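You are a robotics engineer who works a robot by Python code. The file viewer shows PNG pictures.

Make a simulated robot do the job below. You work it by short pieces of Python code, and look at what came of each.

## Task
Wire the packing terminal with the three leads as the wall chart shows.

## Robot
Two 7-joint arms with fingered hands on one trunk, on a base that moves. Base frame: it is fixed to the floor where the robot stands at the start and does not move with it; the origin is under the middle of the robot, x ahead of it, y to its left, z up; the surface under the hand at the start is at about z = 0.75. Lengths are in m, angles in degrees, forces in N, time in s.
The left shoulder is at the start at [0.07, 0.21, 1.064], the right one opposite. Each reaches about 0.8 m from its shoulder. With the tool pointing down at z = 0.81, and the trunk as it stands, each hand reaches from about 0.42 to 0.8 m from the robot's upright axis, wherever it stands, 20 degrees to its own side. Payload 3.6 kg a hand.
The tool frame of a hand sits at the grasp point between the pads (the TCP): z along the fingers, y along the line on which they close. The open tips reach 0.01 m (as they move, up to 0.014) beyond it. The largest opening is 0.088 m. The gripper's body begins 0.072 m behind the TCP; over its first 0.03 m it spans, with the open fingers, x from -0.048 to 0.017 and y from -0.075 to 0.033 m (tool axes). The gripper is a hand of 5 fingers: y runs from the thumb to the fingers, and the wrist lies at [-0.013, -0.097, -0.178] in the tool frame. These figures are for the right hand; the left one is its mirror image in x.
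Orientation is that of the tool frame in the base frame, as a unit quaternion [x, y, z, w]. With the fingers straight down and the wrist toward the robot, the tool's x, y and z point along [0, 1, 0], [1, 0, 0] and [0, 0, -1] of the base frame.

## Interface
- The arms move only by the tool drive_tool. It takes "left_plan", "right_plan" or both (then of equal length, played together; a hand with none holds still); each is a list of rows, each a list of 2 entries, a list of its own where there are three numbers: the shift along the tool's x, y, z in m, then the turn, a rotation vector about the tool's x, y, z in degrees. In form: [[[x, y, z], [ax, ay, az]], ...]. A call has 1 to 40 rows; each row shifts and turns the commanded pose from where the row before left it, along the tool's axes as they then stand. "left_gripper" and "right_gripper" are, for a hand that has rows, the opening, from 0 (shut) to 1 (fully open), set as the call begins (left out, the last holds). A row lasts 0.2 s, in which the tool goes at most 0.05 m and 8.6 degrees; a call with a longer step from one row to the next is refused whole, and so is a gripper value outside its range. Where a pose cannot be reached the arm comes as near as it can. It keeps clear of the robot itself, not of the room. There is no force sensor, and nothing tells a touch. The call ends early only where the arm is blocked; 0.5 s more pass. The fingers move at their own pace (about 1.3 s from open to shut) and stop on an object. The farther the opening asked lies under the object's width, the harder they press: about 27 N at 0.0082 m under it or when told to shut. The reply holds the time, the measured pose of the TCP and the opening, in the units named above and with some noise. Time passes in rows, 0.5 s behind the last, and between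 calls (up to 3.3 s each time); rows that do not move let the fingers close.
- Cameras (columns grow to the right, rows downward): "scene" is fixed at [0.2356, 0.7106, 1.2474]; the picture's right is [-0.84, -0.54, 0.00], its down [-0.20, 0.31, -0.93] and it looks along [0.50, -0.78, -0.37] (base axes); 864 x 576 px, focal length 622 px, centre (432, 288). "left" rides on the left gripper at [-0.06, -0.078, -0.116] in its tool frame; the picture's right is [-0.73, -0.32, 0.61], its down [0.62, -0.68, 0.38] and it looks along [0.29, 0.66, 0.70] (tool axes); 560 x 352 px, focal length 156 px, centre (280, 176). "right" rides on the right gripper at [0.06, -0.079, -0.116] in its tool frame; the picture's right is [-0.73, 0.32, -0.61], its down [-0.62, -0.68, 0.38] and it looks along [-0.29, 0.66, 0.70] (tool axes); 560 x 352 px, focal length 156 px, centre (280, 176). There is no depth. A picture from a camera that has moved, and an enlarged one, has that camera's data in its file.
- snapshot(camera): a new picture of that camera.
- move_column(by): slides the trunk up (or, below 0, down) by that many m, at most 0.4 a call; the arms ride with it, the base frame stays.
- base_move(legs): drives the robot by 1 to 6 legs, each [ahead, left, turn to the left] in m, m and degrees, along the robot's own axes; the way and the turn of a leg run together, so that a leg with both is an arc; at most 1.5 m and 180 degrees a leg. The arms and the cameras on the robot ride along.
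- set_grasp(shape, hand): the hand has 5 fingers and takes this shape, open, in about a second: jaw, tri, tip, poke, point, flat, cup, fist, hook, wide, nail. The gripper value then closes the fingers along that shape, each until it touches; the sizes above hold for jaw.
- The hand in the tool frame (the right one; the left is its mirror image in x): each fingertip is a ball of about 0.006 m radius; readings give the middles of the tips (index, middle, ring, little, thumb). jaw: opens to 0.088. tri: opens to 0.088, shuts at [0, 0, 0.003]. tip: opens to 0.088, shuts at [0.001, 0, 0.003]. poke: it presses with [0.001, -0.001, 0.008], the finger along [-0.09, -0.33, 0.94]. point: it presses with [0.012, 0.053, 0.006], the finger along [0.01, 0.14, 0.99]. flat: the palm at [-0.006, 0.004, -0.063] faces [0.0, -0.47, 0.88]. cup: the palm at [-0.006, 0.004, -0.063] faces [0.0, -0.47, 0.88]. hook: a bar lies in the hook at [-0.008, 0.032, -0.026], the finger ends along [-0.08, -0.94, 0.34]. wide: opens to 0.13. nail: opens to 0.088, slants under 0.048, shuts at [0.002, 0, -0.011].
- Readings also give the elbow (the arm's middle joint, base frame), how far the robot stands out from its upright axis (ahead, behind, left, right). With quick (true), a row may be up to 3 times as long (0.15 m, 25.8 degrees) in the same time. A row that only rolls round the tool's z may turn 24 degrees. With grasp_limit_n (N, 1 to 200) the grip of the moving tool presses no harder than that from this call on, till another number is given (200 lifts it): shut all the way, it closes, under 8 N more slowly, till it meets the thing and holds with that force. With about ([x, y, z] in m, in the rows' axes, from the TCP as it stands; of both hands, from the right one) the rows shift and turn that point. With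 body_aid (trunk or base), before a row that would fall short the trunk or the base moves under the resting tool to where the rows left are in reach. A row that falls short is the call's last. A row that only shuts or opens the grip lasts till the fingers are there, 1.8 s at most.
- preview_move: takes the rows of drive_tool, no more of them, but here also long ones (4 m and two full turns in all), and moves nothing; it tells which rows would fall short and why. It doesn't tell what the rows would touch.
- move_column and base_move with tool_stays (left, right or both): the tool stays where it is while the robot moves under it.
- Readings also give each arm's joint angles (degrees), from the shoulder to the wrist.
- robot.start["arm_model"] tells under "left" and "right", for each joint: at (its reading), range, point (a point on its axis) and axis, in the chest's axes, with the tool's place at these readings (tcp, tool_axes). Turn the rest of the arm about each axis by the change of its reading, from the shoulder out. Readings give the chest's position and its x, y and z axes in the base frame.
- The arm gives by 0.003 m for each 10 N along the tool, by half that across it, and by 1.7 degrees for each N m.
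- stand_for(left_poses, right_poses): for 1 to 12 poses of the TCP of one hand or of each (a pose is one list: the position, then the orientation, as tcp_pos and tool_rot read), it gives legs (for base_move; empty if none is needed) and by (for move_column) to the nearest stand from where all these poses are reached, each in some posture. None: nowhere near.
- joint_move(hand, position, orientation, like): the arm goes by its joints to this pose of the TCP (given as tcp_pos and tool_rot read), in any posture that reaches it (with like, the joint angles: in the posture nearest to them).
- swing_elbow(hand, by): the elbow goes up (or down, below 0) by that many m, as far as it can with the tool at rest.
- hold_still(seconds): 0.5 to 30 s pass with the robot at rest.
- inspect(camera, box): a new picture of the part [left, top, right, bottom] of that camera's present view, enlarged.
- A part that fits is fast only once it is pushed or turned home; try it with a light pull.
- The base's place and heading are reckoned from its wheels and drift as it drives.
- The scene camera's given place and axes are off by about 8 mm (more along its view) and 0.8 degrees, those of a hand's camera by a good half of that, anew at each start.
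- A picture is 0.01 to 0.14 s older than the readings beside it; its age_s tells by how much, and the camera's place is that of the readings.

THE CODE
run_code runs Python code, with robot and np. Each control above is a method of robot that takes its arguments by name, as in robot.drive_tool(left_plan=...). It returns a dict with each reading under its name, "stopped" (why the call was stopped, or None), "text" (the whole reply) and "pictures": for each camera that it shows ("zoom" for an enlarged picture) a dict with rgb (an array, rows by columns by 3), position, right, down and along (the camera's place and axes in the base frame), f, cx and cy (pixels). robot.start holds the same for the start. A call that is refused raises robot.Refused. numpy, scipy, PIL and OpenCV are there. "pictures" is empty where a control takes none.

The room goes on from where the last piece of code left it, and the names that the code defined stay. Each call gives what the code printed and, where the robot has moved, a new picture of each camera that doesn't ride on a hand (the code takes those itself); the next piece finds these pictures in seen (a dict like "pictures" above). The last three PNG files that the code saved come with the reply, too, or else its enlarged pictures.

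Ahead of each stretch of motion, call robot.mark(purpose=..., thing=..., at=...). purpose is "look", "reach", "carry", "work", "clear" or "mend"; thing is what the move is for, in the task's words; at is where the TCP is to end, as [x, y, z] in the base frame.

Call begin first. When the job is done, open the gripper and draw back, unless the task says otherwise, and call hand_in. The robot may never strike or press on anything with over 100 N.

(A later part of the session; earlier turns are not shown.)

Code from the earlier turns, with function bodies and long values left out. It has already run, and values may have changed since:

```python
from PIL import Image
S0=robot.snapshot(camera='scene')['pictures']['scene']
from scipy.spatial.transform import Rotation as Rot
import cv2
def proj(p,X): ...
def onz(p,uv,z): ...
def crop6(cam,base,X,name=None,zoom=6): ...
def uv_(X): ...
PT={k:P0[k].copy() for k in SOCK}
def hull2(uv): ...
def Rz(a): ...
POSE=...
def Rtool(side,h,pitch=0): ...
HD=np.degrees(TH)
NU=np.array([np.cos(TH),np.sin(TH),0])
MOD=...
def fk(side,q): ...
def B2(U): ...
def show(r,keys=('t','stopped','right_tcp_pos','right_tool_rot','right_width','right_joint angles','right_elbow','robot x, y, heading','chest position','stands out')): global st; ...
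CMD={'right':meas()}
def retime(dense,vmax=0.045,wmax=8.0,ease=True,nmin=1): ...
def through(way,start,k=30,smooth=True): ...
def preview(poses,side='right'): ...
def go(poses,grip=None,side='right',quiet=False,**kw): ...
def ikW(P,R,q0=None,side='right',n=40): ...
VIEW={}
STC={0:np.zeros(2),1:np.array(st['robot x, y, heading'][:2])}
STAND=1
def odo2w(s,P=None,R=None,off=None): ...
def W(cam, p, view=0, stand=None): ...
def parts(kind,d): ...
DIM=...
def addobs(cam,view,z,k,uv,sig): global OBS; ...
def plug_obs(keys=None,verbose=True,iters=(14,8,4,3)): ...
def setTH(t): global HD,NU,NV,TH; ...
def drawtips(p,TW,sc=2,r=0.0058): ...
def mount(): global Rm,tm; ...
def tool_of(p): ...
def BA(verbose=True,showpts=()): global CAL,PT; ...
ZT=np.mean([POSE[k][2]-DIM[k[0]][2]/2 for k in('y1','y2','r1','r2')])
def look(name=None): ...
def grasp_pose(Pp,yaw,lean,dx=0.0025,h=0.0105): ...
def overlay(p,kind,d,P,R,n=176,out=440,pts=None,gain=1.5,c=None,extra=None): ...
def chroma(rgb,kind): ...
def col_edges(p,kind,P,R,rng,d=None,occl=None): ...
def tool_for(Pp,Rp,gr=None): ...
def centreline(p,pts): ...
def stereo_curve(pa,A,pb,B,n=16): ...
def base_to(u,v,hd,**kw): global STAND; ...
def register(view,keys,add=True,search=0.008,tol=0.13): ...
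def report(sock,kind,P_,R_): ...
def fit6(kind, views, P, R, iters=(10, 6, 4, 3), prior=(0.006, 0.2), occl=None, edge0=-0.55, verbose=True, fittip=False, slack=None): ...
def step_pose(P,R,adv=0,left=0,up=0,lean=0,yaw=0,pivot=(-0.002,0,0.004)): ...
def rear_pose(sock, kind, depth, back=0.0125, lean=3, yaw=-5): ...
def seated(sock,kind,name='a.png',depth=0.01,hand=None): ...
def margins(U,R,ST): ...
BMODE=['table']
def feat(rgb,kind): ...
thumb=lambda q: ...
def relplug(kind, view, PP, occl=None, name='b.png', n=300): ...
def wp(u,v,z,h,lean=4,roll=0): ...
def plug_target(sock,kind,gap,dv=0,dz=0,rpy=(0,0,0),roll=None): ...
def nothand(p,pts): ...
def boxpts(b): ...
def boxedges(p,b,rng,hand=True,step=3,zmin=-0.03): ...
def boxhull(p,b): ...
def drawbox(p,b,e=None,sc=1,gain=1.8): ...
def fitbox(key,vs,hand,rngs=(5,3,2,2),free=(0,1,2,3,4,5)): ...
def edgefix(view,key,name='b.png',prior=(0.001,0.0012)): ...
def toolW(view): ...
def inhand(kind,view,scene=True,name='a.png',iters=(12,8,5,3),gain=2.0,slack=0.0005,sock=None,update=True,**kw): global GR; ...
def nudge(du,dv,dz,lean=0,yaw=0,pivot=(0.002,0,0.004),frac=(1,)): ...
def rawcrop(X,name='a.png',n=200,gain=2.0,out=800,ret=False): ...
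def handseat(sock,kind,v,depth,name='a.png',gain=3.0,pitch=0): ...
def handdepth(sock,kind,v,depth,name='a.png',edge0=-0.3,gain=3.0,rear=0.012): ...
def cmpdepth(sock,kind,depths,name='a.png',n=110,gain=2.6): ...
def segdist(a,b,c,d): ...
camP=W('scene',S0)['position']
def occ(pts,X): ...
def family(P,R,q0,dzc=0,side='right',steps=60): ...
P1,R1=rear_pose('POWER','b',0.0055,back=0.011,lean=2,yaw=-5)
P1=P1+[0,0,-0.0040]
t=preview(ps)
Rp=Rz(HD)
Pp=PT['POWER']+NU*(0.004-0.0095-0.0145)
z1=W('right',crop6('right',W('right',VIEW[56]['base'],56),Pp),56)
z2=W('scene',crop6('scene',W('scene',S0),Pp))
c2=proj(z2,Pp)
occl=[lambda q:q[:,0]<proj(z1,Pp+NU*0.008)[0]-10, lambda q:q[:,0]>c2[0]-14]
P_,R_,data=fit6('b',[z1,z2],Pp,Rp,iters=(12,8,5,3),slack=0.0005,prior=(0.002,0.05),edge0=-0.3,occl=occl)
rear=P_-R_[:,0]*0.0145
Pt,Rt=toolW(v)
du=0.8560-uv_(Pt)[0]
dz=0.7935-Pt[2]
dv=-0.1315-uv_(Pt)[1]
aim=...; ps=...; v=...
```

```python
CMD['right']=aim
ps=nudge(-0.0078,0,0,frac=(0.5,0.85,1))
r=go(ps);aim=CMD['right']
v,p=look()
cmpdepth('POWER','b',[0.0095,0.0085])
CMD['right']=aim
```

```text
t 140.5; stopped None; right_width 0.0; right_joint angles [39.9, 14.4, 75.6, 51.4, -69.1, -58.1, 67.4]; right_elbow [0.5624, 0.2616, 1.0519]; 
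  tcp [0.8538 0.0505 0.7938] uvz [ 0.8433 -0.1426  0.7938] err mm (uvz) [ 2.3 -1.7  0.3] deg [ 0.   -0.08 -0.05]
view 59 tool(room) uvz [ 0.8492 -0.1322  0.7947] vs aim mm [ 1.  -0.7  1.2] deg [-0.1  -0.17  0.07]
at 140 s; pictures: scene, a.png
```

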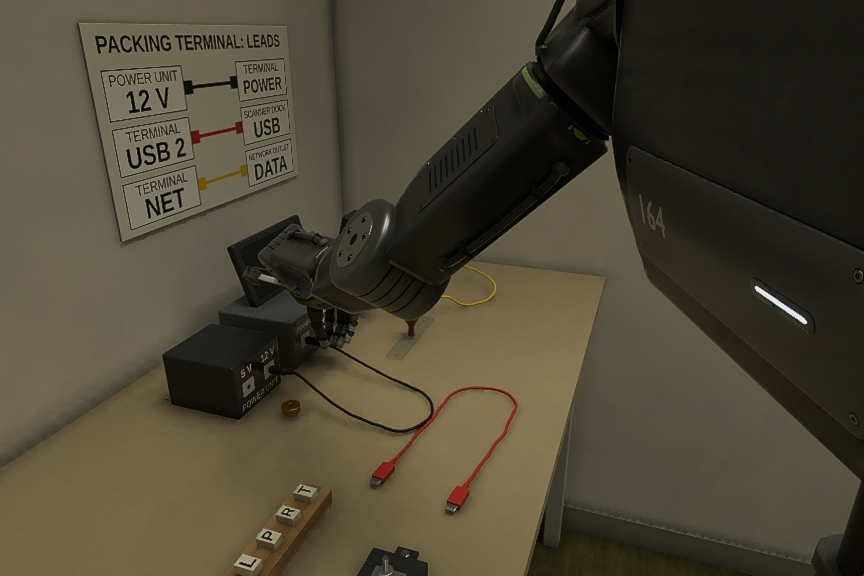

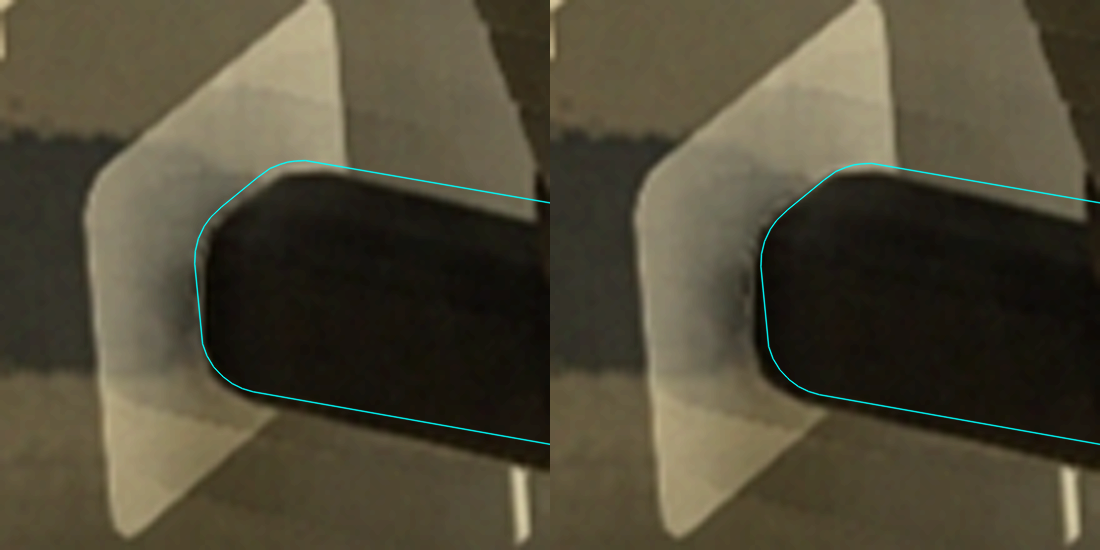

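```python
z=robot.inspect(camera='scene',box=[350,370,530,490])['pictures']['zoom']
Image.fromarray(np.clip(z['rgb']*1.7,0,255).astype(np.uint8)).resize((1296,864),Image.BICUBIC).save('a.png')
sw=W('scene',S0)
RP={}
T=[]
for k,(px,) in {'r1':((384,472),),'r2':((458,497),)}.items():
    X=onz(sw,np.array(px,float),ZT+0.005);print(k,uv_(X))
    T.append(rawcrop(X,n=260,gain=1.7,out=700,ret=True));RP[k]=X
Image.fromarray(np.hstack(T)).save('b.png')
T=[rawcrop(PT[k],n=120,gain=2.2,out=500,ret=True) for k in ('USB1','USB2','USB')]
Image.fromarray(np.hstack(T)).save('c.png')
print({k:(np.round(uv_(np.array(v[:3])),4),v[3]-HD) for k,v in POSE.items()})
for px in [(433,410),(425,425),(440,402),(470,388),(516,405),(480,465),(405,452)]:
    print(px,uv_(onz(sw,np.array(px,float),ZT+0.002)))
```

```text
r1 [0.6538 0.0892 0.7559]
r2 [0.555  0.1008 0.7559]
{'y1': (array([ 0.8122, -0.1083,  0.7575]), np.float64(73.7759536527494)), 'y2': (array([ 0.7142, -0.1278,  0.7575]), np.float64(-78.72458406178728)), 'r1': (array([0.6538, 0.0905, 0.756 ]), np.float64(83.48758223357636)), 'r2': (array([0.5545, 0.102 , 0.756 ]), np.float64(83.4857364081072)), 'b1': (array([ 0.689 , -0.3983,  0.7587]), np.float64(77.49655248375026)), 'b2': (array([ 0.5929, -0.3761,  0.7582]), np.float64(77.8212692992359))}
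(433, 410) [ 0.6444 -0.0627  0.7529]
(425, 425) [ 0.6423 -0.0243  0.7529]
(440, 402) [ 0.6417 -0.0858  0.7529]
(470, 388) [ 0.6114 -0.138   0.7529]
(516, 405) [ 0.535  -0.1158  0.7529]
(480, 465) [0.5476 0.0328 0.7529]
(405, 452) [0.6459 0.0405 0.7529]
at 140 s; pictures: a.png, b.png, c.png
```

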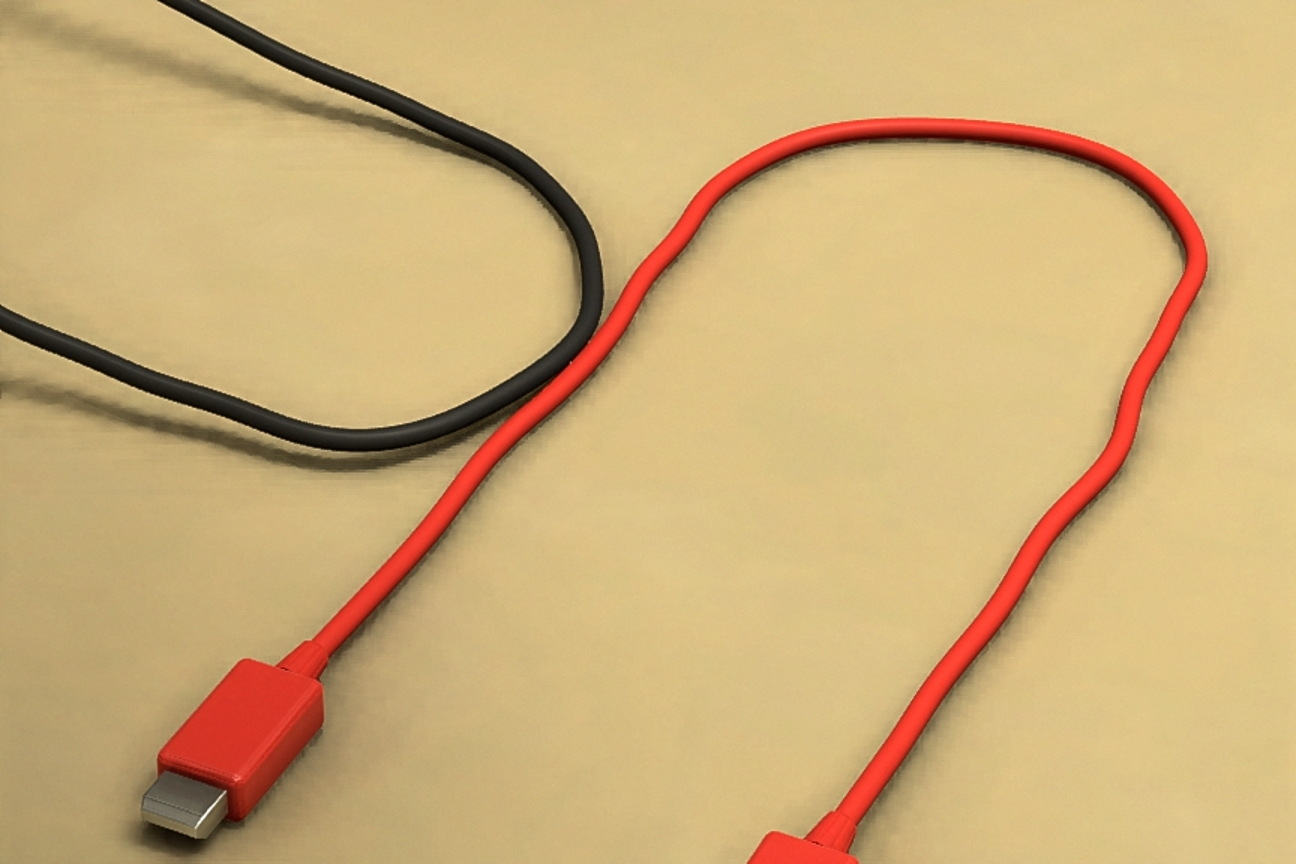

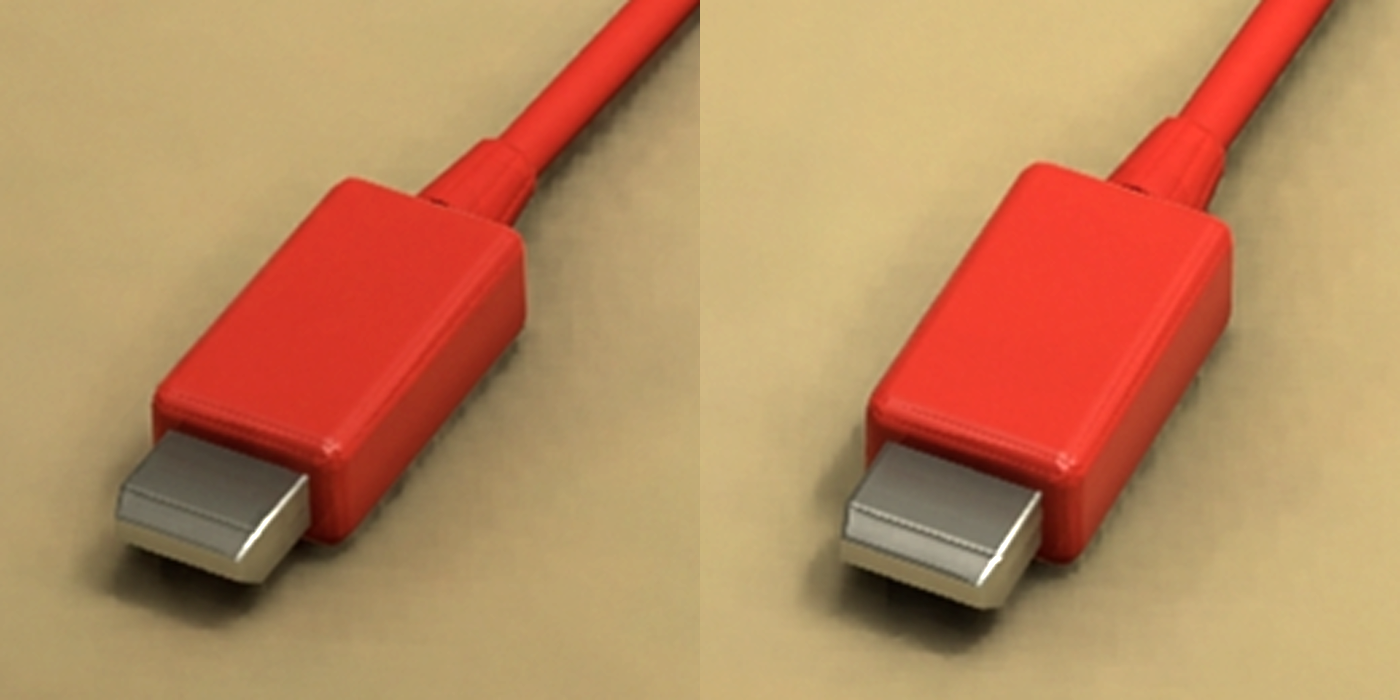

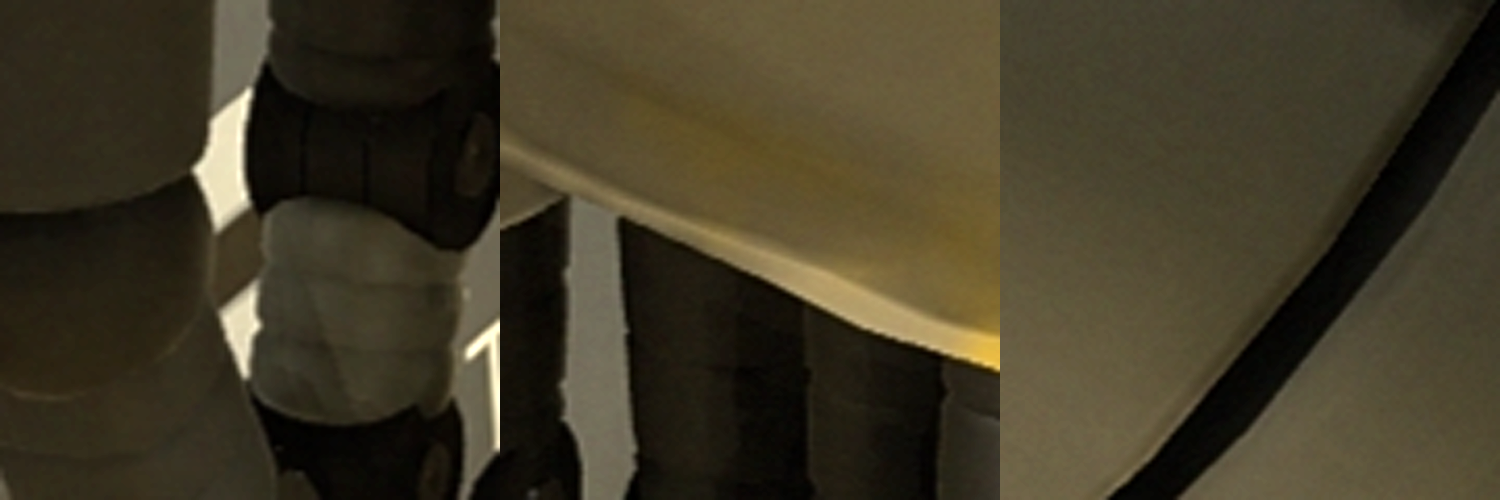

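```python
def wire(z,kind,d,P,R,n=200,out=800,gain=1.7):
    c=proj(z,P+R[:,0]*0.008);raw=cv2.resize(cv2.getRectSubPix(z['rgb'],(n,n),tuple(map(float,c-0.5))),(out,out),interpolation=cv2.INTER_CUBIC)
    im=np.clip(raw*gain,0,255).astype(np.uint8).copy();f=lambda q:np.round(((q-c)*out/n+out/2-0.5)*16).astype(np.int32)
    body,tip,_=parts(kind,d)
    cv2.polylines(im,[f(np.asarray(hull2(proj(z,body@R.T+P))))],True,(0,255,255),1,cv2.LINE_AA,4)
    for i in range(3): cv2.polylines(im,[f(np.asarray(hull2(proj(z,tip[4*i:4*i+4]@R.T+P))))],True,(0,255,0),1,cv2.LINE_AA,4)
    return im
T=[];ZR={}
d=DIM['r'].copy();d[4]=0.012;d[7]=0.0032;d[8]=0.0011
for k in ('r1','r2'):
    P=np.array(POSE[k][:3]);R=Rz(POSE[k][3]);z=W('scene',crop6('scene',W('scene',S0),P));ZR[k]=z
    P,R,data=fit6('r',[z],P,R,prior=(0.0006,0.02),iters=(6,4,3));print(uv_(P),np.round(Rot.from_matrix(Rz(-HD)@R).as_euler('xyz',degrees=True),1));RP[k]=(P,R)
    T.append(wire(z,'r',d,P,R))
Image.fromarray(np.hstack(T)).save('a.png')
```

```text
fit [-0.03 -0.1  -0.1 ] [ 0.4  0.3 -0. ] tip [12.   4.5] med 0.07 [(152, 39)] sd [0.38 0.23 0.35] [0.5 0.2 0.1] slack uvz [ 0. -0. -0.]
[0.6539 0.0905 0.7559] [ 0.4  0.3 83.5]
fit [-0.06 -0.02 -0.08] [ 0.1  0.1 -0.1] tip [12.   4.5] med 0.08 [(159, 46)] sd [0.39 0.16 0.36] [0.5 0.2 0.1] slack uvz [ 0. -0. -0.]
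[0.5545 0.102  0.7559] [ 0.1  0.1 83.4]
at 140 s; pictures: a.png
```

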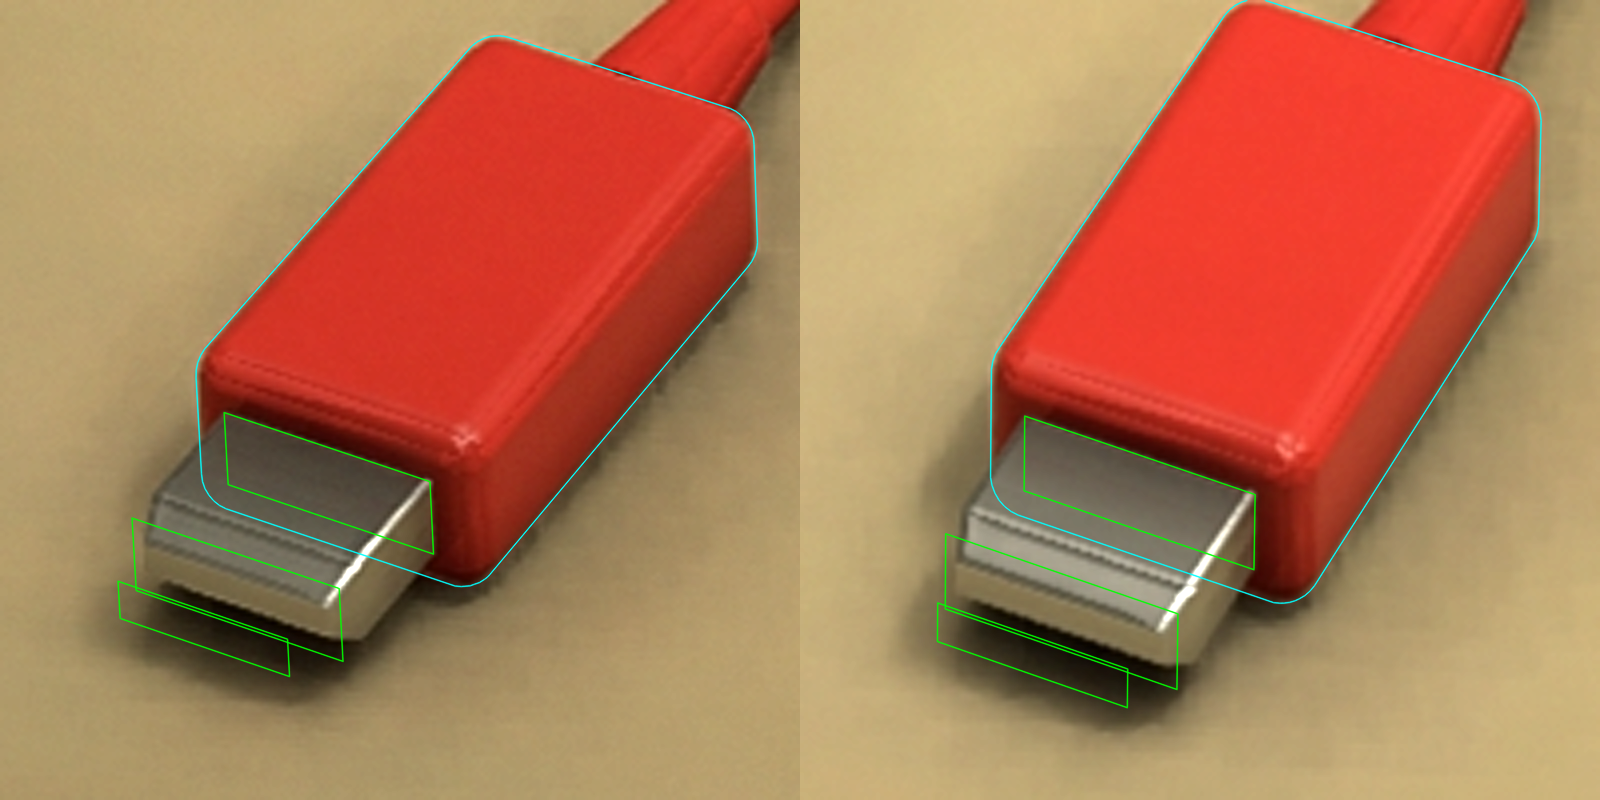

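```python
DIM['r'][4]=0.009;DIM['r'][7]=0.0025;DIM['r'][8]=0.0011
Image.fromarray(np.hstack([wire(ZR[k],'r',DIM['r'],*RP[k],out=600) for k in ('r1','r2')])).save('a.png')
import itertools
ST=np.array(list(itertools.product([0.22,0.25,0.27],[0.0,0.05,0.1,0.15,0.2,0.25,0.317],[10,20,30,40],[1.21,1.27,1.33])))
def Ru(h,lean): return Rz(-HD)@Rtool('right',HD+h,lean)
tests={'USB':((0.870,-0.4366,0.795),Ru(0,0)),'USBl':((0.870,-0.4366,0.795),Ru(0,-5)),'USB2':((0.87,-0.2585,0.795),Ru(0,0)),'USB2pre':((0.835,-0.2585,0.85),Ru(0,4)),
 'r2a':((0.58,-0.01,0.762),Ru(112,4)),'r2b':((0.58,-0.08,0.762),Ru(100,4)),'r2c':((0.56,0.05,0.762),Ru(100,4)),'r2d':((0.6,-0.05,0.762),Ru(125,4))}
M={k:margins(U,R,ST) for k,(U,R) in tests.items()}
print(list(tests))
sc=np.min([M[k][0] for k in ('USB','USB2','USB2pre','r2b')],0)
for i in np.argsort(-sc)[:25]: print(ST[i],[ (int(M[k][0][i]),int(M[k][1][i])) for k in tests])
```

```text
['USB', 'USBl', 'USB2', 'USB2pre', 'r2a', 'r2b', 'r2c', 'r2d']
[ 0.22  0.   40.    1.27] [(32, 0), (27, 0), (25, 1), (18, 1), (23, 1), (17, 1), (24, 1), (25, 0)]
[ 0.27  0.1  30.    1.27] [(29, 0), (-1, 3), (25, 1), (17, 1), (21, 3), (22, 3), (20, 2), (25, 0)]
[ 0.25  0.   40.    1.33] [(28, 3), (-2, 0), (26, 1), (16, 1), (26, 2), (21, 3), (30, 2), (37, 3)]
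[ 0.25  0.05 40.    1.27] [(39, 0), (29, 0), (27, 1), (21, 1), (19, 3), (16, 3), (21, 2), (24, 0)]
[ 0.27  0.05 40.    1.33] [(15, 3), (-11, 2), (27, 1), (19, 1), (25, 3), (22, 3), (24, 2), (37, 3)]
[ 0.27  0.1  40.    1.27] [(28, 3), (-1, 3), (28, 1), (27, 1), (20, 3), (15, 3), (15, 3), (25, 3)]
[ 0.27  0.05 40.    1.27] [(39, 0), (35, 0), (26, 1), (19, 1), (18, 3), (14, 3), (20, 2), (22, 0)]
[ 0.25  0.   40.    1.27] [(33, 0), (29, 0), (23, 1), (15, 1), (21, 2), (14, 3), (24, 1), (22, 3)]
[ 0.27  0.   40.    1.33] [(39, 0), (31, 0), (24, 1), (13, 1), (23, 2), (20, 3), (30, 2), (34, 3)]
[ 0.27  0.15 30.    1.21] [(29, 0), (-1, 3), (27, 1), (24, 1), (10, 0), (13, 0), (7, 2), (16, 0)]
[ 0.22  0.1  40.    1.21] [(14, 3), (-17, 2), (27, 1), (30, 1), (10, 0), (13, 0), (8, 1), (16, 0)]
[ 0.27  0.   40.    1.27] [(33, 0), (29, 0), (20, 1), (12, 1), (19, 2), (14, 3), (24, 1), (21, 3)]
[ 0.27  0.15 20.    1.21] [(22, 0), (-9, 2), (21, 1), (14, 2), (10, 0), (12, 0), (8, 1), (16, 0)]
[ 0.25  0.05 30.    1.27] [(30, 0), (25, 0), (22, 1), (12, 2), (22, 2), (20, 3), (24, 1), (24, 0)]
[ 0.25  0.   30.    1.33] [(19, 3), (-11, 2), (23, 1), (10, 2), (34, 2), (25, 2), (29, 2), (38, 3)]
[ 0.22  0.05 30.    1.21] [(23, 0), (20, 0), (23, 1), (14, 1), (11, 0), (10, 0), (13, 1), (15, 0)]
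[ 0.25  0.1  40.    1.21] [(39, 0), (31, 0), (28, 1), (30, 1), (9, 0), (10, 3), (7, 1), (14, 0)]
[ 0.25  0.1  30.    1.21] [(29, 0), (25, 0), (25, 1), (18, 1), (9, 0), (10, 0), (8, 1), (14, 0)]
[ 0.27  0.1  20.    1.27] [(16, 0), (-12, 2), (19, 1), (10, 2), (22, 3), (22, 3), (23, 1), (26, 0)]
[ 0.22  0.   30.    1.27] [(26, 0), (12, 0), (22, 1), (10, 2), (26, 1), (23, 1), (23, 1), (27, 0)]
[ 0.22  0.05 40.    1.21] [(31, 0), (27, 0), (27, 1), (25, 1), (9, 0), (10, 3), (10, 1), (13, 0)]
[ 0.27  0.05 30.    1.27] [(30, 0), (27, 0), (19, 2), (9, 2), (21, 2), (19, 3), (24, 1), (23, 0)]
[ 0.27  0.1  30.    1.21] [(29, 0), (25, 0), (22, 1), (16, 1), (8, 0), (9, 0), (8, 1), (12, 0)]
[ 0.25  0.1  20.    1.21] [(24, 0), (14, 0), (18, 2), (9, 2), (11, 0), (11, 0), (11, 1), (15, 0)]
[ 0.22  0.1  30.    1.21] [(9, 3), (-17, 2), (25, 1), (21, 1), (11, 0), (12, 0), (10, 1), (16, 0)]
at 140 s; pictures: a.png
```

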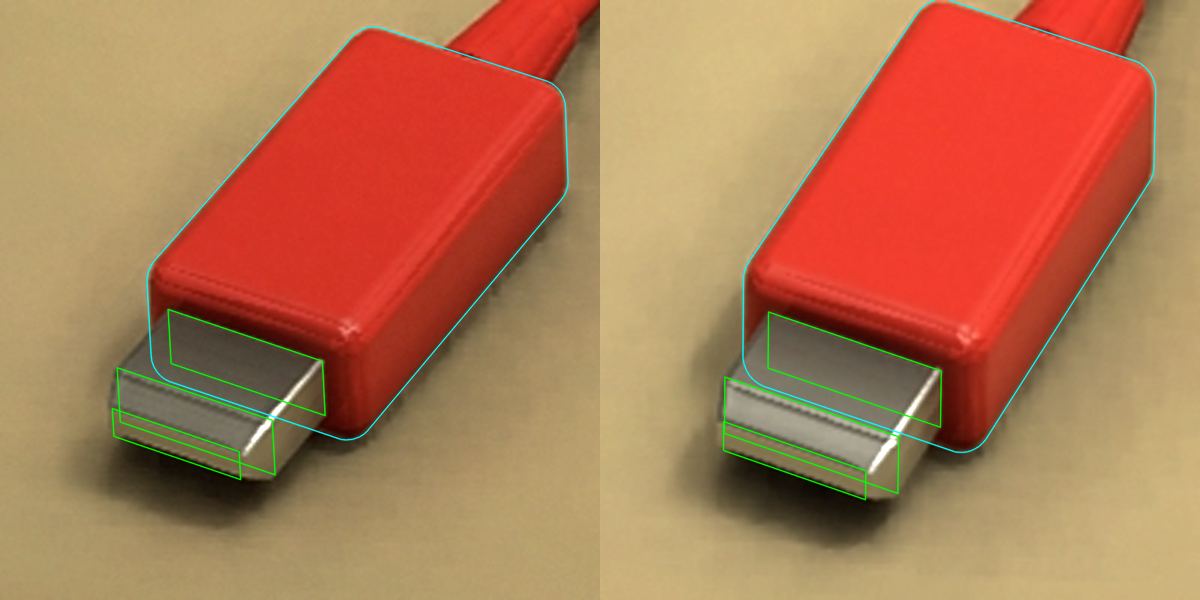

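```python
print({s:(np.round(uv_(odo2w(s,np.append(STC[s],0))[0])[:2],3)) for s in STC})
P0,R0=CMD['right']
PP=np.array([*RP['r1'][0],HD+83.5])
G=grasp_pose(PP[:3],PP[3],4,dx=0.009,h=0.0103)
hov=(G[0]+[0,0,0.03],G[1])
up=(P0+[0,0,0.045]-NU*0.012,R0)
mid=wp(0.73,0.0,0.85,45,lean=4)
ps=[CMD['right']]*2+retime(through([up,mid,hov],CMD['right']),vmax=0.04,wmax=8)
t=preview(ps+retime(through([G],hov)))
q=st['right_joint angles']
for P,R in ps[2::2]+[G]:
    q,err,mg,pts=ikW(P,R,q);print(np.round(uv_(odo2w(STAND,P)[0]),3),np.round(q),round(mg),np.round(uv_(pts[3]),2))
```

```text
{0: array([0., 0.]), 1: array([0.25 , 0.292]), 2: array([0.256, 0.174]), 3: array([ 0.267, -0.082]), 4: array([0.267, 0.191]), 5: array([0.246, 0.32 ])}
17 rows: every row is in reach
right fingertips at the last pose, as now bent (base frame): [[0.62, 0.223, 0.757], [0.62, 0.207, 0.756], [0.616, 0.193, 0.759], [0.619, 0.179, 0.769], [0.608, 0.215, 0.759]]
[ 0.843 -0.132  0.812] [ 48.  11.  88.  58. -80. -53.  60.] 28 [0.63 0.15 1.07]
[ 0.816 -0.106  0.841] [ 55.   0.  98.  80. -73. -44.  32.] 23 [0.63 0.22 1.09]
[ 0.783 -0.066  0.844] [ 62.  -8. 108.  98. -49. -38.  -9.] 15 [0.63 0.27 1.12]
[ 0.75  -0.025  0.848] [ 71. -11. 121. 111. -23. -42. -54.] 12 [0.64 0.29 1.15]
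[0.717 0.013 0.84 ] [ 75. -10. 132. 118.  -8. -54. -85.] 13 [0.64 0.29 1.17]
[0.686 0.047 0.816] [ 69. -13. 136. 120.  -1. -67. -98.] 10 [0.63 0.3  1.14]
[0.659 0.075 0.795] [  64.  -15.  137.  120.    2.  -76. -108.] 5 [0.61 0.31 1.12]
[0.653 0.081 0.761] [  57.  -17.  136.  113.    6.  -75. -108.] 6 [0.58 0.31 1.09]
at 140 s; pictures: scene
```

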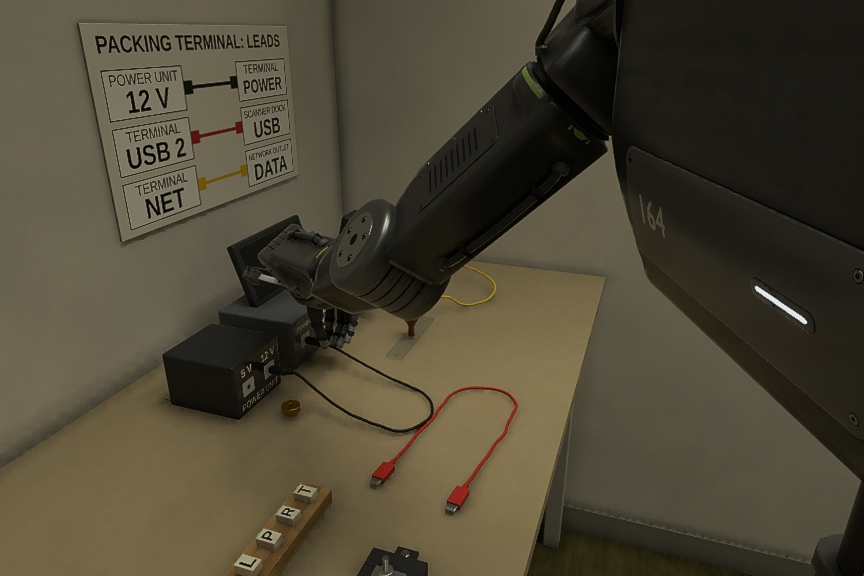

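```python
def familyU(U,Rt,S,q0,steps=70):
    # table-frame pose, stand (u,v,heading,chest z)
    A=Rz(S[2]);c=np.array([S[0],S[1],S[3]])+A@[0.004,-0.002,0];Pl,Rl=A.T@(np.array(U)-c),A.T@Rt;lo,hi=MOD['right']['rg'].T
    def corr(q):
        for _ in range(40):
            p,T,pts,axs=fk('right',q);e=np.concatenate([Pl-p,0.3*cv2.Rodrigues(Rl@T.T)[0].ravel()]);J=np.vstack([np.cross(axs,p-pts).T,0.3*axs.T])
            dq=np.degrees(np.linalg.pinv(J)@e);q=q+dq*min(1,10/(np.abs(dq).max()+1e-9))
            if np.linalg.norm(e)<1e-5: break
        return q,J,pts@A.T+c,np.linalg.norm(e)
    q,J,pts,e=corr(np.array(q0,float));out=[(q,pts)]
    if e>1e-3: return []
    for sg in (1,-1):
        qq,JJ=q,J;prev=None;L=[]
        for i in range(steps):
            n=np.linalg.svd(JJ)[2][-1]
            n=n*sg*np.sign(n[2]) if prev is None else n*np.sign(n@prev);prev=n
            qq,JJ,pts,e=corr(qq+n*8);L.append((qq,pts))
            if np.minimum(qq-lo,hi-qq).min()<-10: break
        out=out+L if sg==1 else L[::-1]+out
    return [(q,pts,np.minimum(q-lo,hi-q).min()) for q,pts in out]
cu=uv_(camP)
for S in [(0.25,0.05,35,1.27)]:
  for k in ('USB','USB2','USB2pre','r2a'):
    U,Rt=tests[k];print(S,k)
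    for q,pts,mg in familyU(U,Rt,S,[40,15,75,50,-70,-58,68])[::4]:
        if mg>-3: print('  ',np.round(q),round(mg),np.round(pts[3],2),np.round([segdist(cu,np.array(U),pts[0],pts[3]),segdist(cu,np.array(U),pts[3],pts[5])],3))
```

```text
(0.25, 0.05, 35, 1.27) USB
   [  58.   68. -138.   41.  101.  -40.  115.] 9 [ 0.67 -0.25  1.18] [0.29  0.135]
   [  47.   71. -113.   41.   87.  -45.  115.] 34 [ 0.66 -0.26  1.18] [0.294 0.135]
   [ 33.  72. -88.  41.  75. -50. 114.] 31 [ 0.65 -0.27  1.17] [0.295 0.135]
   [ 19.  70. -62.  41.  63. -54. 112.] 27 [ 0.64 -0.28  1.15] [0.292 0.135]
   [  8.  67. -36.  41.  50. -59. 108.] 22 [ 0.62 -0.28  1.14] [0.286 0.135]
   [  2.  60. -11.  41.  34. -64. 102.] 17 [ 0.61 -0.28  1.11] [0.272 0.135]
   [  2.  52.  12.  41.  15. -68.  94.] 13 [ 0.6  -0.26  1.09] [0.251 0.135]
   [  6.  44.  32.  41.  -5. -68.  84.] 13 [ 0.6  -0.24  1.07] [0.224 0.134]
   [ 14.  38.  52.  41. -26. -66.  74.] 15 [ 0.61 -0.21  1.05] [0.194 0.131]
   [ 24.  33.  71.  41. -47. -60.  66.] 21 [ 0.63 -0.18  1.05] [0.169 0.13 ]
   [ 34.  32.  90.  41. -68. -52.  60.] 29 [ 0.65 -0.16  1.07] [0.157 0.132]
   [ 44.  33. 109.  41. -90. -44.  58.] 37 [ 0.67 -0.15  1.09] [0.165 0.135]
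   [  53.   37.  126.   41. -114.  -35.   60.] 21 [ 0.69 -0.15  1.12] [0.186 0.135]
   [  59.   41.  140.   41. -140.  -30.   68.] 7 [ 0.7  -0.16  1.14] [0.21  0.135]
(0.25, 0.05, 35, 1.27) USB2
   [ 25.   8.  59.  69. -52. -76.  72.] 5 [ 0.59 -0.06  1.01] [0.171 0.11 ]
   [ 37.   4.  78.  69. -70. -64.  65.] 17 [ 0.61 -0.01  1.03] [0.138 0.109]
   [ 50.   3.  97.  69. -87. -51.  62.] 26 [0.65 0.01 1.07] [0.134 0.121]
   [  62.    6.  115.   69. -107.  -38.   64.] 29 [0.68 0.02 1.12] [0.164 0.13 ]
   [  71.   12.  129.   69. -130.  -29.   73.] 18 [0.7  0.01 1.16] [0.205 0.13 ]
   [  76.   17.  139.   69. -155.  -23.   88.] 8 [ 0.72 -0.01  1.18] [0.237 0.13 ]
(0.25, 0.05, 35, 1.27) USB2pre
   [ 23.  -0.  62.  92. -51. -80.  61.] 1 [ 0.55 -0.03  0.99] [0.153 0.094]
   [ 38.  -6.  79.  92. -64. -66.  52.] 15 [0.59 0.03 1.03] [0.1   0.085]
   [ 54.  -6.  97.  92. -76. -50.  45.] 17 [0.63 0.06 1.09] [0.091 0.091]
   [ 69.  -2. 115.  92. -89. -34.  42.] 21 [0.67 0.06 1.15] [0.145 0.129]
   [  81.    6.  129.   92. -107.  -19.   47.] 18 [0.7  0.04 1.21] [0.211 0.129]
   [  87.   12.  136.   92. -131.  -11.   63.] 11 [0.72 0.02 1.24] [0.247 0.129]
   [  90.   15.  140.   92. -155.   -8.   83.] 7 [0.72 0.01 1.25] [0.263 0.129]
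(0.25, 0.05, 35, 1.27) r2a
at 140 s; pictures: none, as the robot has not moved
```

```python
robot.mark(purpose='reach',thing='first plug of the red lead',at=[float(x) for x in G[0]])
r=go(ps,grip=0.36)
v,p=look()
PP2=relplug('r',v,PP)
Pt,Rt=toolW(v);print('plug in tool',np.round(Rt.T@(PP2[:3]-Pt)*1000,1),'tcp h',Pt[2]-ZT)
BMODE[0]='lum';d=seated('POWER','b',depth=0.009,name='a.png')
```

```text
t 145.6; stopped None; right_width 0.0315; right_joint angles [-39.3, 10.9, 21.9, 119.3, 12.2, -48.7, 22.8]; right_elbow [0.253, 0.0765, 1.0219]; 
  tcp [0.6147 0.213  0.791 ] uvz [0.6468 0.0694 0.791 ] err mm (uvz) [-0.9 -3.9 -0.2] deg [ 0.05  0.12 -0.21]
view 60 tool(room) uvz [0.6516 0.0798 0.791 ] vs aim mm [-1.7 -1.5 -0.1] deg [-0.02  0.24 -0.35]
hand view shift mm [-0.8  1.   0. ] yaw 83.6 med 0.55
plug in tool [ 9.3  0.2 35.9] tcp h 0.04015089365052049
POWER depth mm 9.41 gap 0.09 pitch,yaw [-4.8  2.2] dz -0.32 med 0.56 108
at 146 s; pictures: scene, b.png, a.png
```

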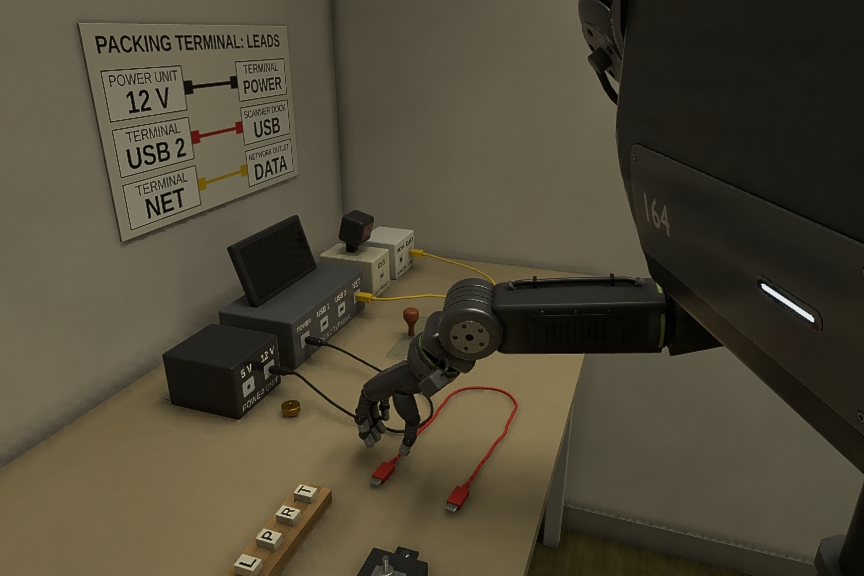

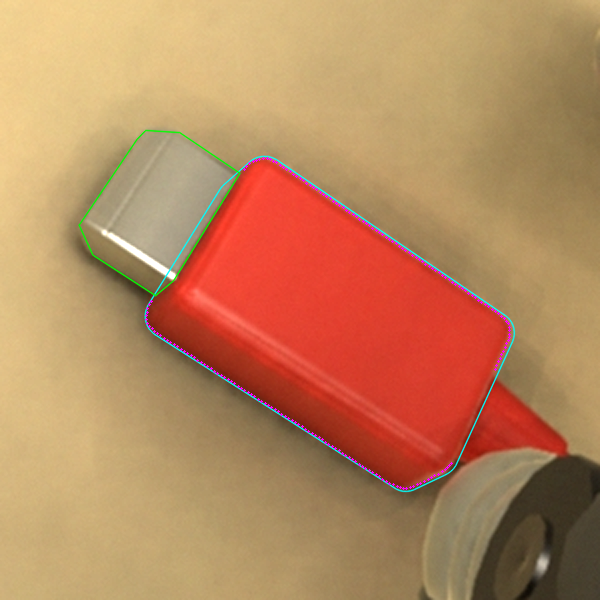

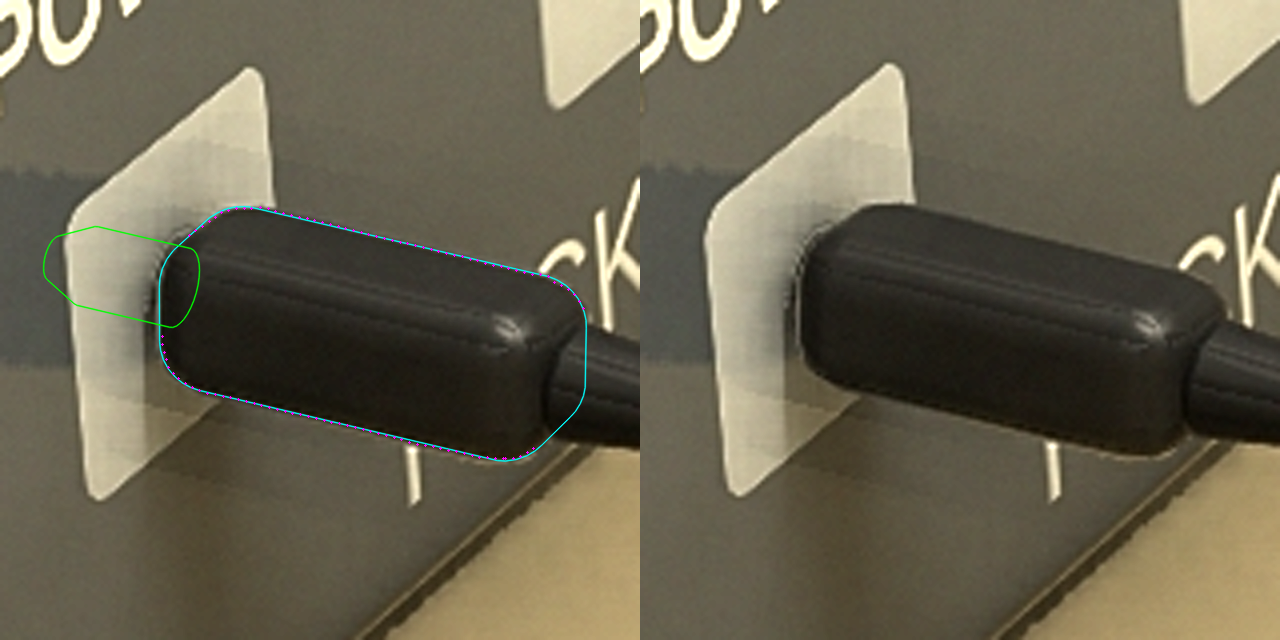

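```python
PPm=(PP+PP2)/2
G=grasp_pose(PPm[:3],PP[3],4,dx=0.009,h=0.0100)
ps=retime(through([G],CMD['right']),vmax=0.012)
r=go(ps)
v,p=look()
PP2=relplug('r',v,PP)
Pt,Rt=toolW(v);print('plug in tool',np.round(Rt.T@(PP2[:3]-Pt)*1000,1),'tcp h',Pt[2]-ZT)
print(r['right_fingertips'])
rawcrop(PP[:3],'a.png',n=300,gain=1.8)
```

```text
t 147.0; stopped None; right_width 0.0315; right_joint angles [-38.1, 13.0, 18.2, 112.6, 9.8, -42.7, 26.2]; right_elbow [0.261, 0.0728, 1.0216]; 
  tcp [0.6165 0.2184 0.7609] uvz [0.6498 0.0743 0.7609] err mm (uvz) [2.5 0.5 0. ] deg [ 0.06 -0.06  0.35]
view 61 tool(room) uvz [0.6553 0.0818 0.7621] vs aim mm [ 2.3 -0.   1.2] deg [ 0.14 -0.21  0.15]
hand view shift mm [ 0.5 -0.1  0. ] yaw 83.4 med 0.14
plug in tool [ 7.9 -1.8  6.8] tcp h 0.011240843272053769
[[0.0058, 0.0222, 0.0039], [-0.0087, 0.0215, 0.0033], [-0.0232, 0.022, 0.001], [-0.0356, 0.024, -0.0098], [-0.0002, -0.0229, 0.0013]]
at 147 s; pictures: scene, b.png, a.png
```

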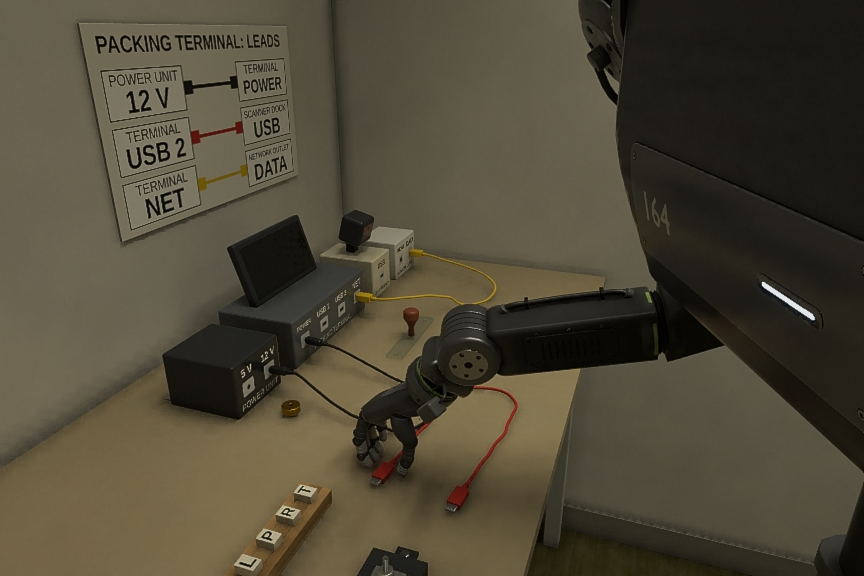

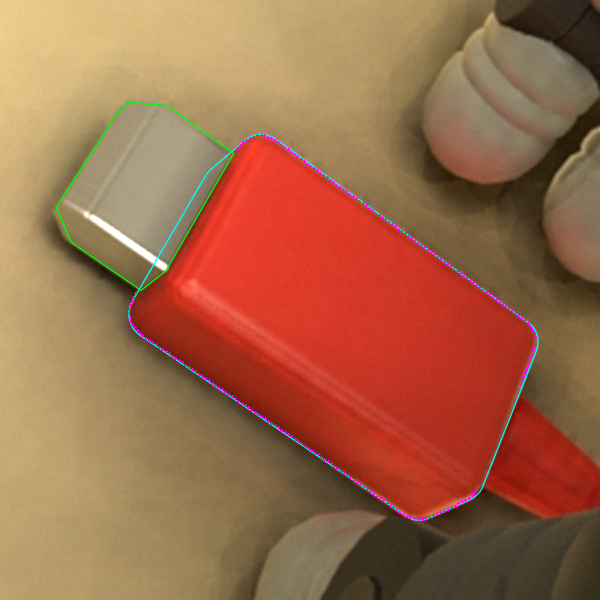

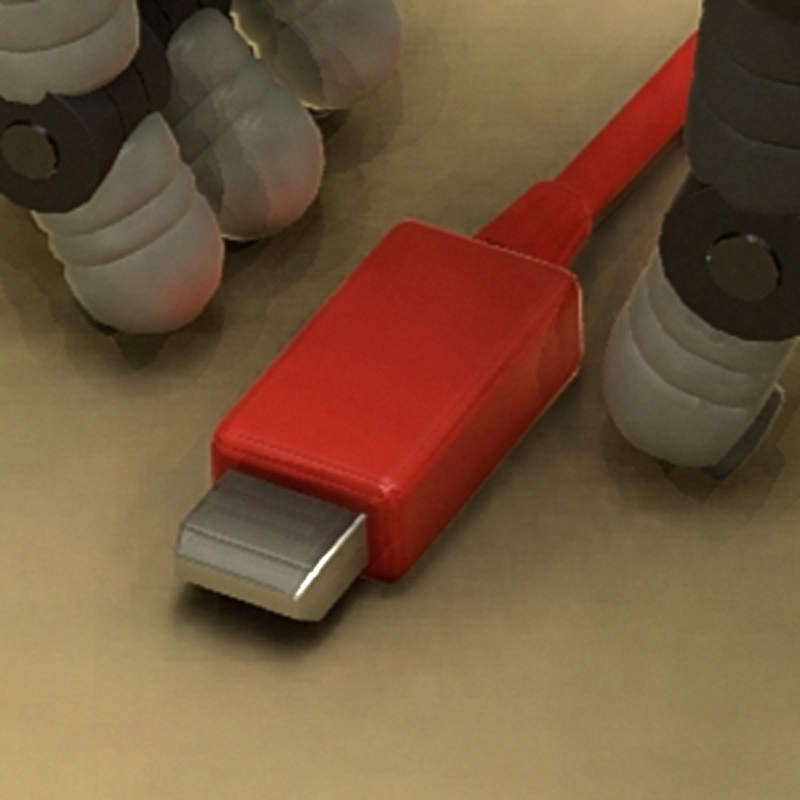

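```python
z=W('scene',crop6('scene',W('scene',S0),PP[:3]))
FT=np.array([[0.005,0.0218,0.0036],[-0.009,0.0218,0.0033],[-0.023,0.022,0.0005],[-0.0356,0.024,-0.0098],[0,-0.0229,0.0018]])
TW=FT@Rt.T+Pt;print(np.round((TW[:,2]-ZT)*1000,1))
im=drawtips(z,TW,sc=3);c=(proj(z,PP[:3])*3).astype(int)
Image.fromarray(im[max(0,c[1]-520):c[1]+280,c[0]-500:c[0]+500]).save('a.png')
```

```text
[ 8.1  7.4  9.1 18.5  9.4]
at 147 s; pictures: a.png
```

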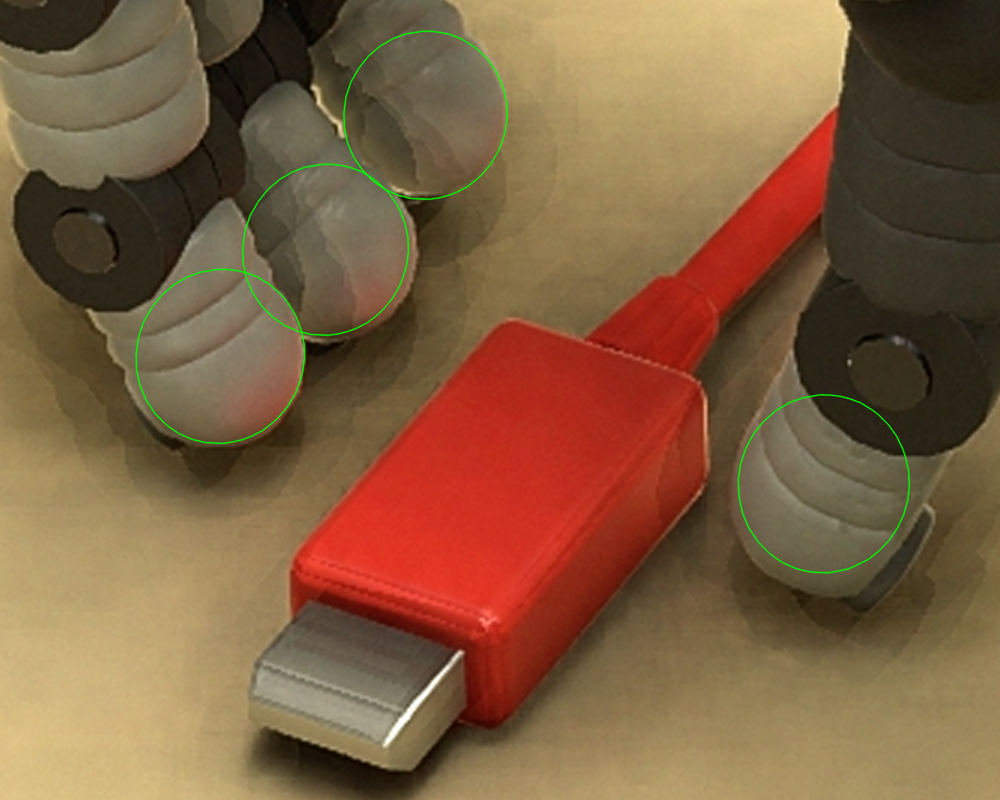

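```python
P0,R0=CMD['right']
G2=(P0+R0@np.array([-0.0011,-0.0012,0])+[0,0,-0.0009],R0)
way=[(G2[0]+[0,0,0.035]-NU*0.008,R0),wp(0.64,0.02,0.845,52),wp(0.65,-0.07,0.865,15)]
ps=retime(through(way,G2),vmax=0.03,wmax=7)
t=preview([G2]+ps)
if 'every row' in t:
    r=go([G2],quiet=True)
    r=go([G2]*3,grip=0.09,quiet=True);print(r['right_width'],r['right_fingertips'])
    v,p=look();Pt,Rt=toolW(v)
    GR=(Rt.T@(PP2[:3]-Pt),Rt.T@Rz(PP2[3]))
    P_,R_=inhand('r',v)
```

```text
14 rows: every row is in reach
right fingertips at the last pose, as now bent (base frame): [[0.66, 0.052, 0.861], [0.647, 0.046, 0.861], [0.635, 0.039, 0.863], [0.624, 0.031, 0.872], [0.634, 0.089, 0.862]]
stopped None; 
  tcp [0.6146 0.2164 0.7611] uvz [0.6475 0.0728 0.7611] err mm (uvz) [-0.8 -0.1 -0. ] deg [-0.03  0.04  0.21]
stopped None; 
  tcp [0.6148 0.216  0.761 ] uvz [0.6476 0.0723 0.761 ] err mm (uvz) [-0.7 -0.5 -0.1] deg [-0.03  0.04  0.21]
0.0105 [[0.006, 0.0156, 0.0042], [-0.0088, 0.0109, 0.0028], [-0.0231, 0.0092, 0.0], [-0.0356, 0.008, -0.0097], [0.0002, -0.0089, 0.0014]]
view 62 tool(room) uvz [0.6541 0.0812 0.7614] vs aim mm [0.2 0.4 0.2] deg [ 0.06 -0.02  0.03]
fit [ 0.31 -2.92  0.7 ] [6.6 0.1 1.2] tip [12.   4.5] med 0.15 [(141, 34), (73, 39)] sd [0.37 0.24 0.36] [0.6 0.2 0.2] slack uvz [ 1.35  0.75 -0.23]
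in tool mm [9.05 2.17 5.49] plug uvz [0.6574 0.0903 0.7566] tip [0.6596 0.1142 0.7566] roll,pitch,yaw [ 6.6  0.  84.7]
at 149 s; pictures: scene, a.png
```

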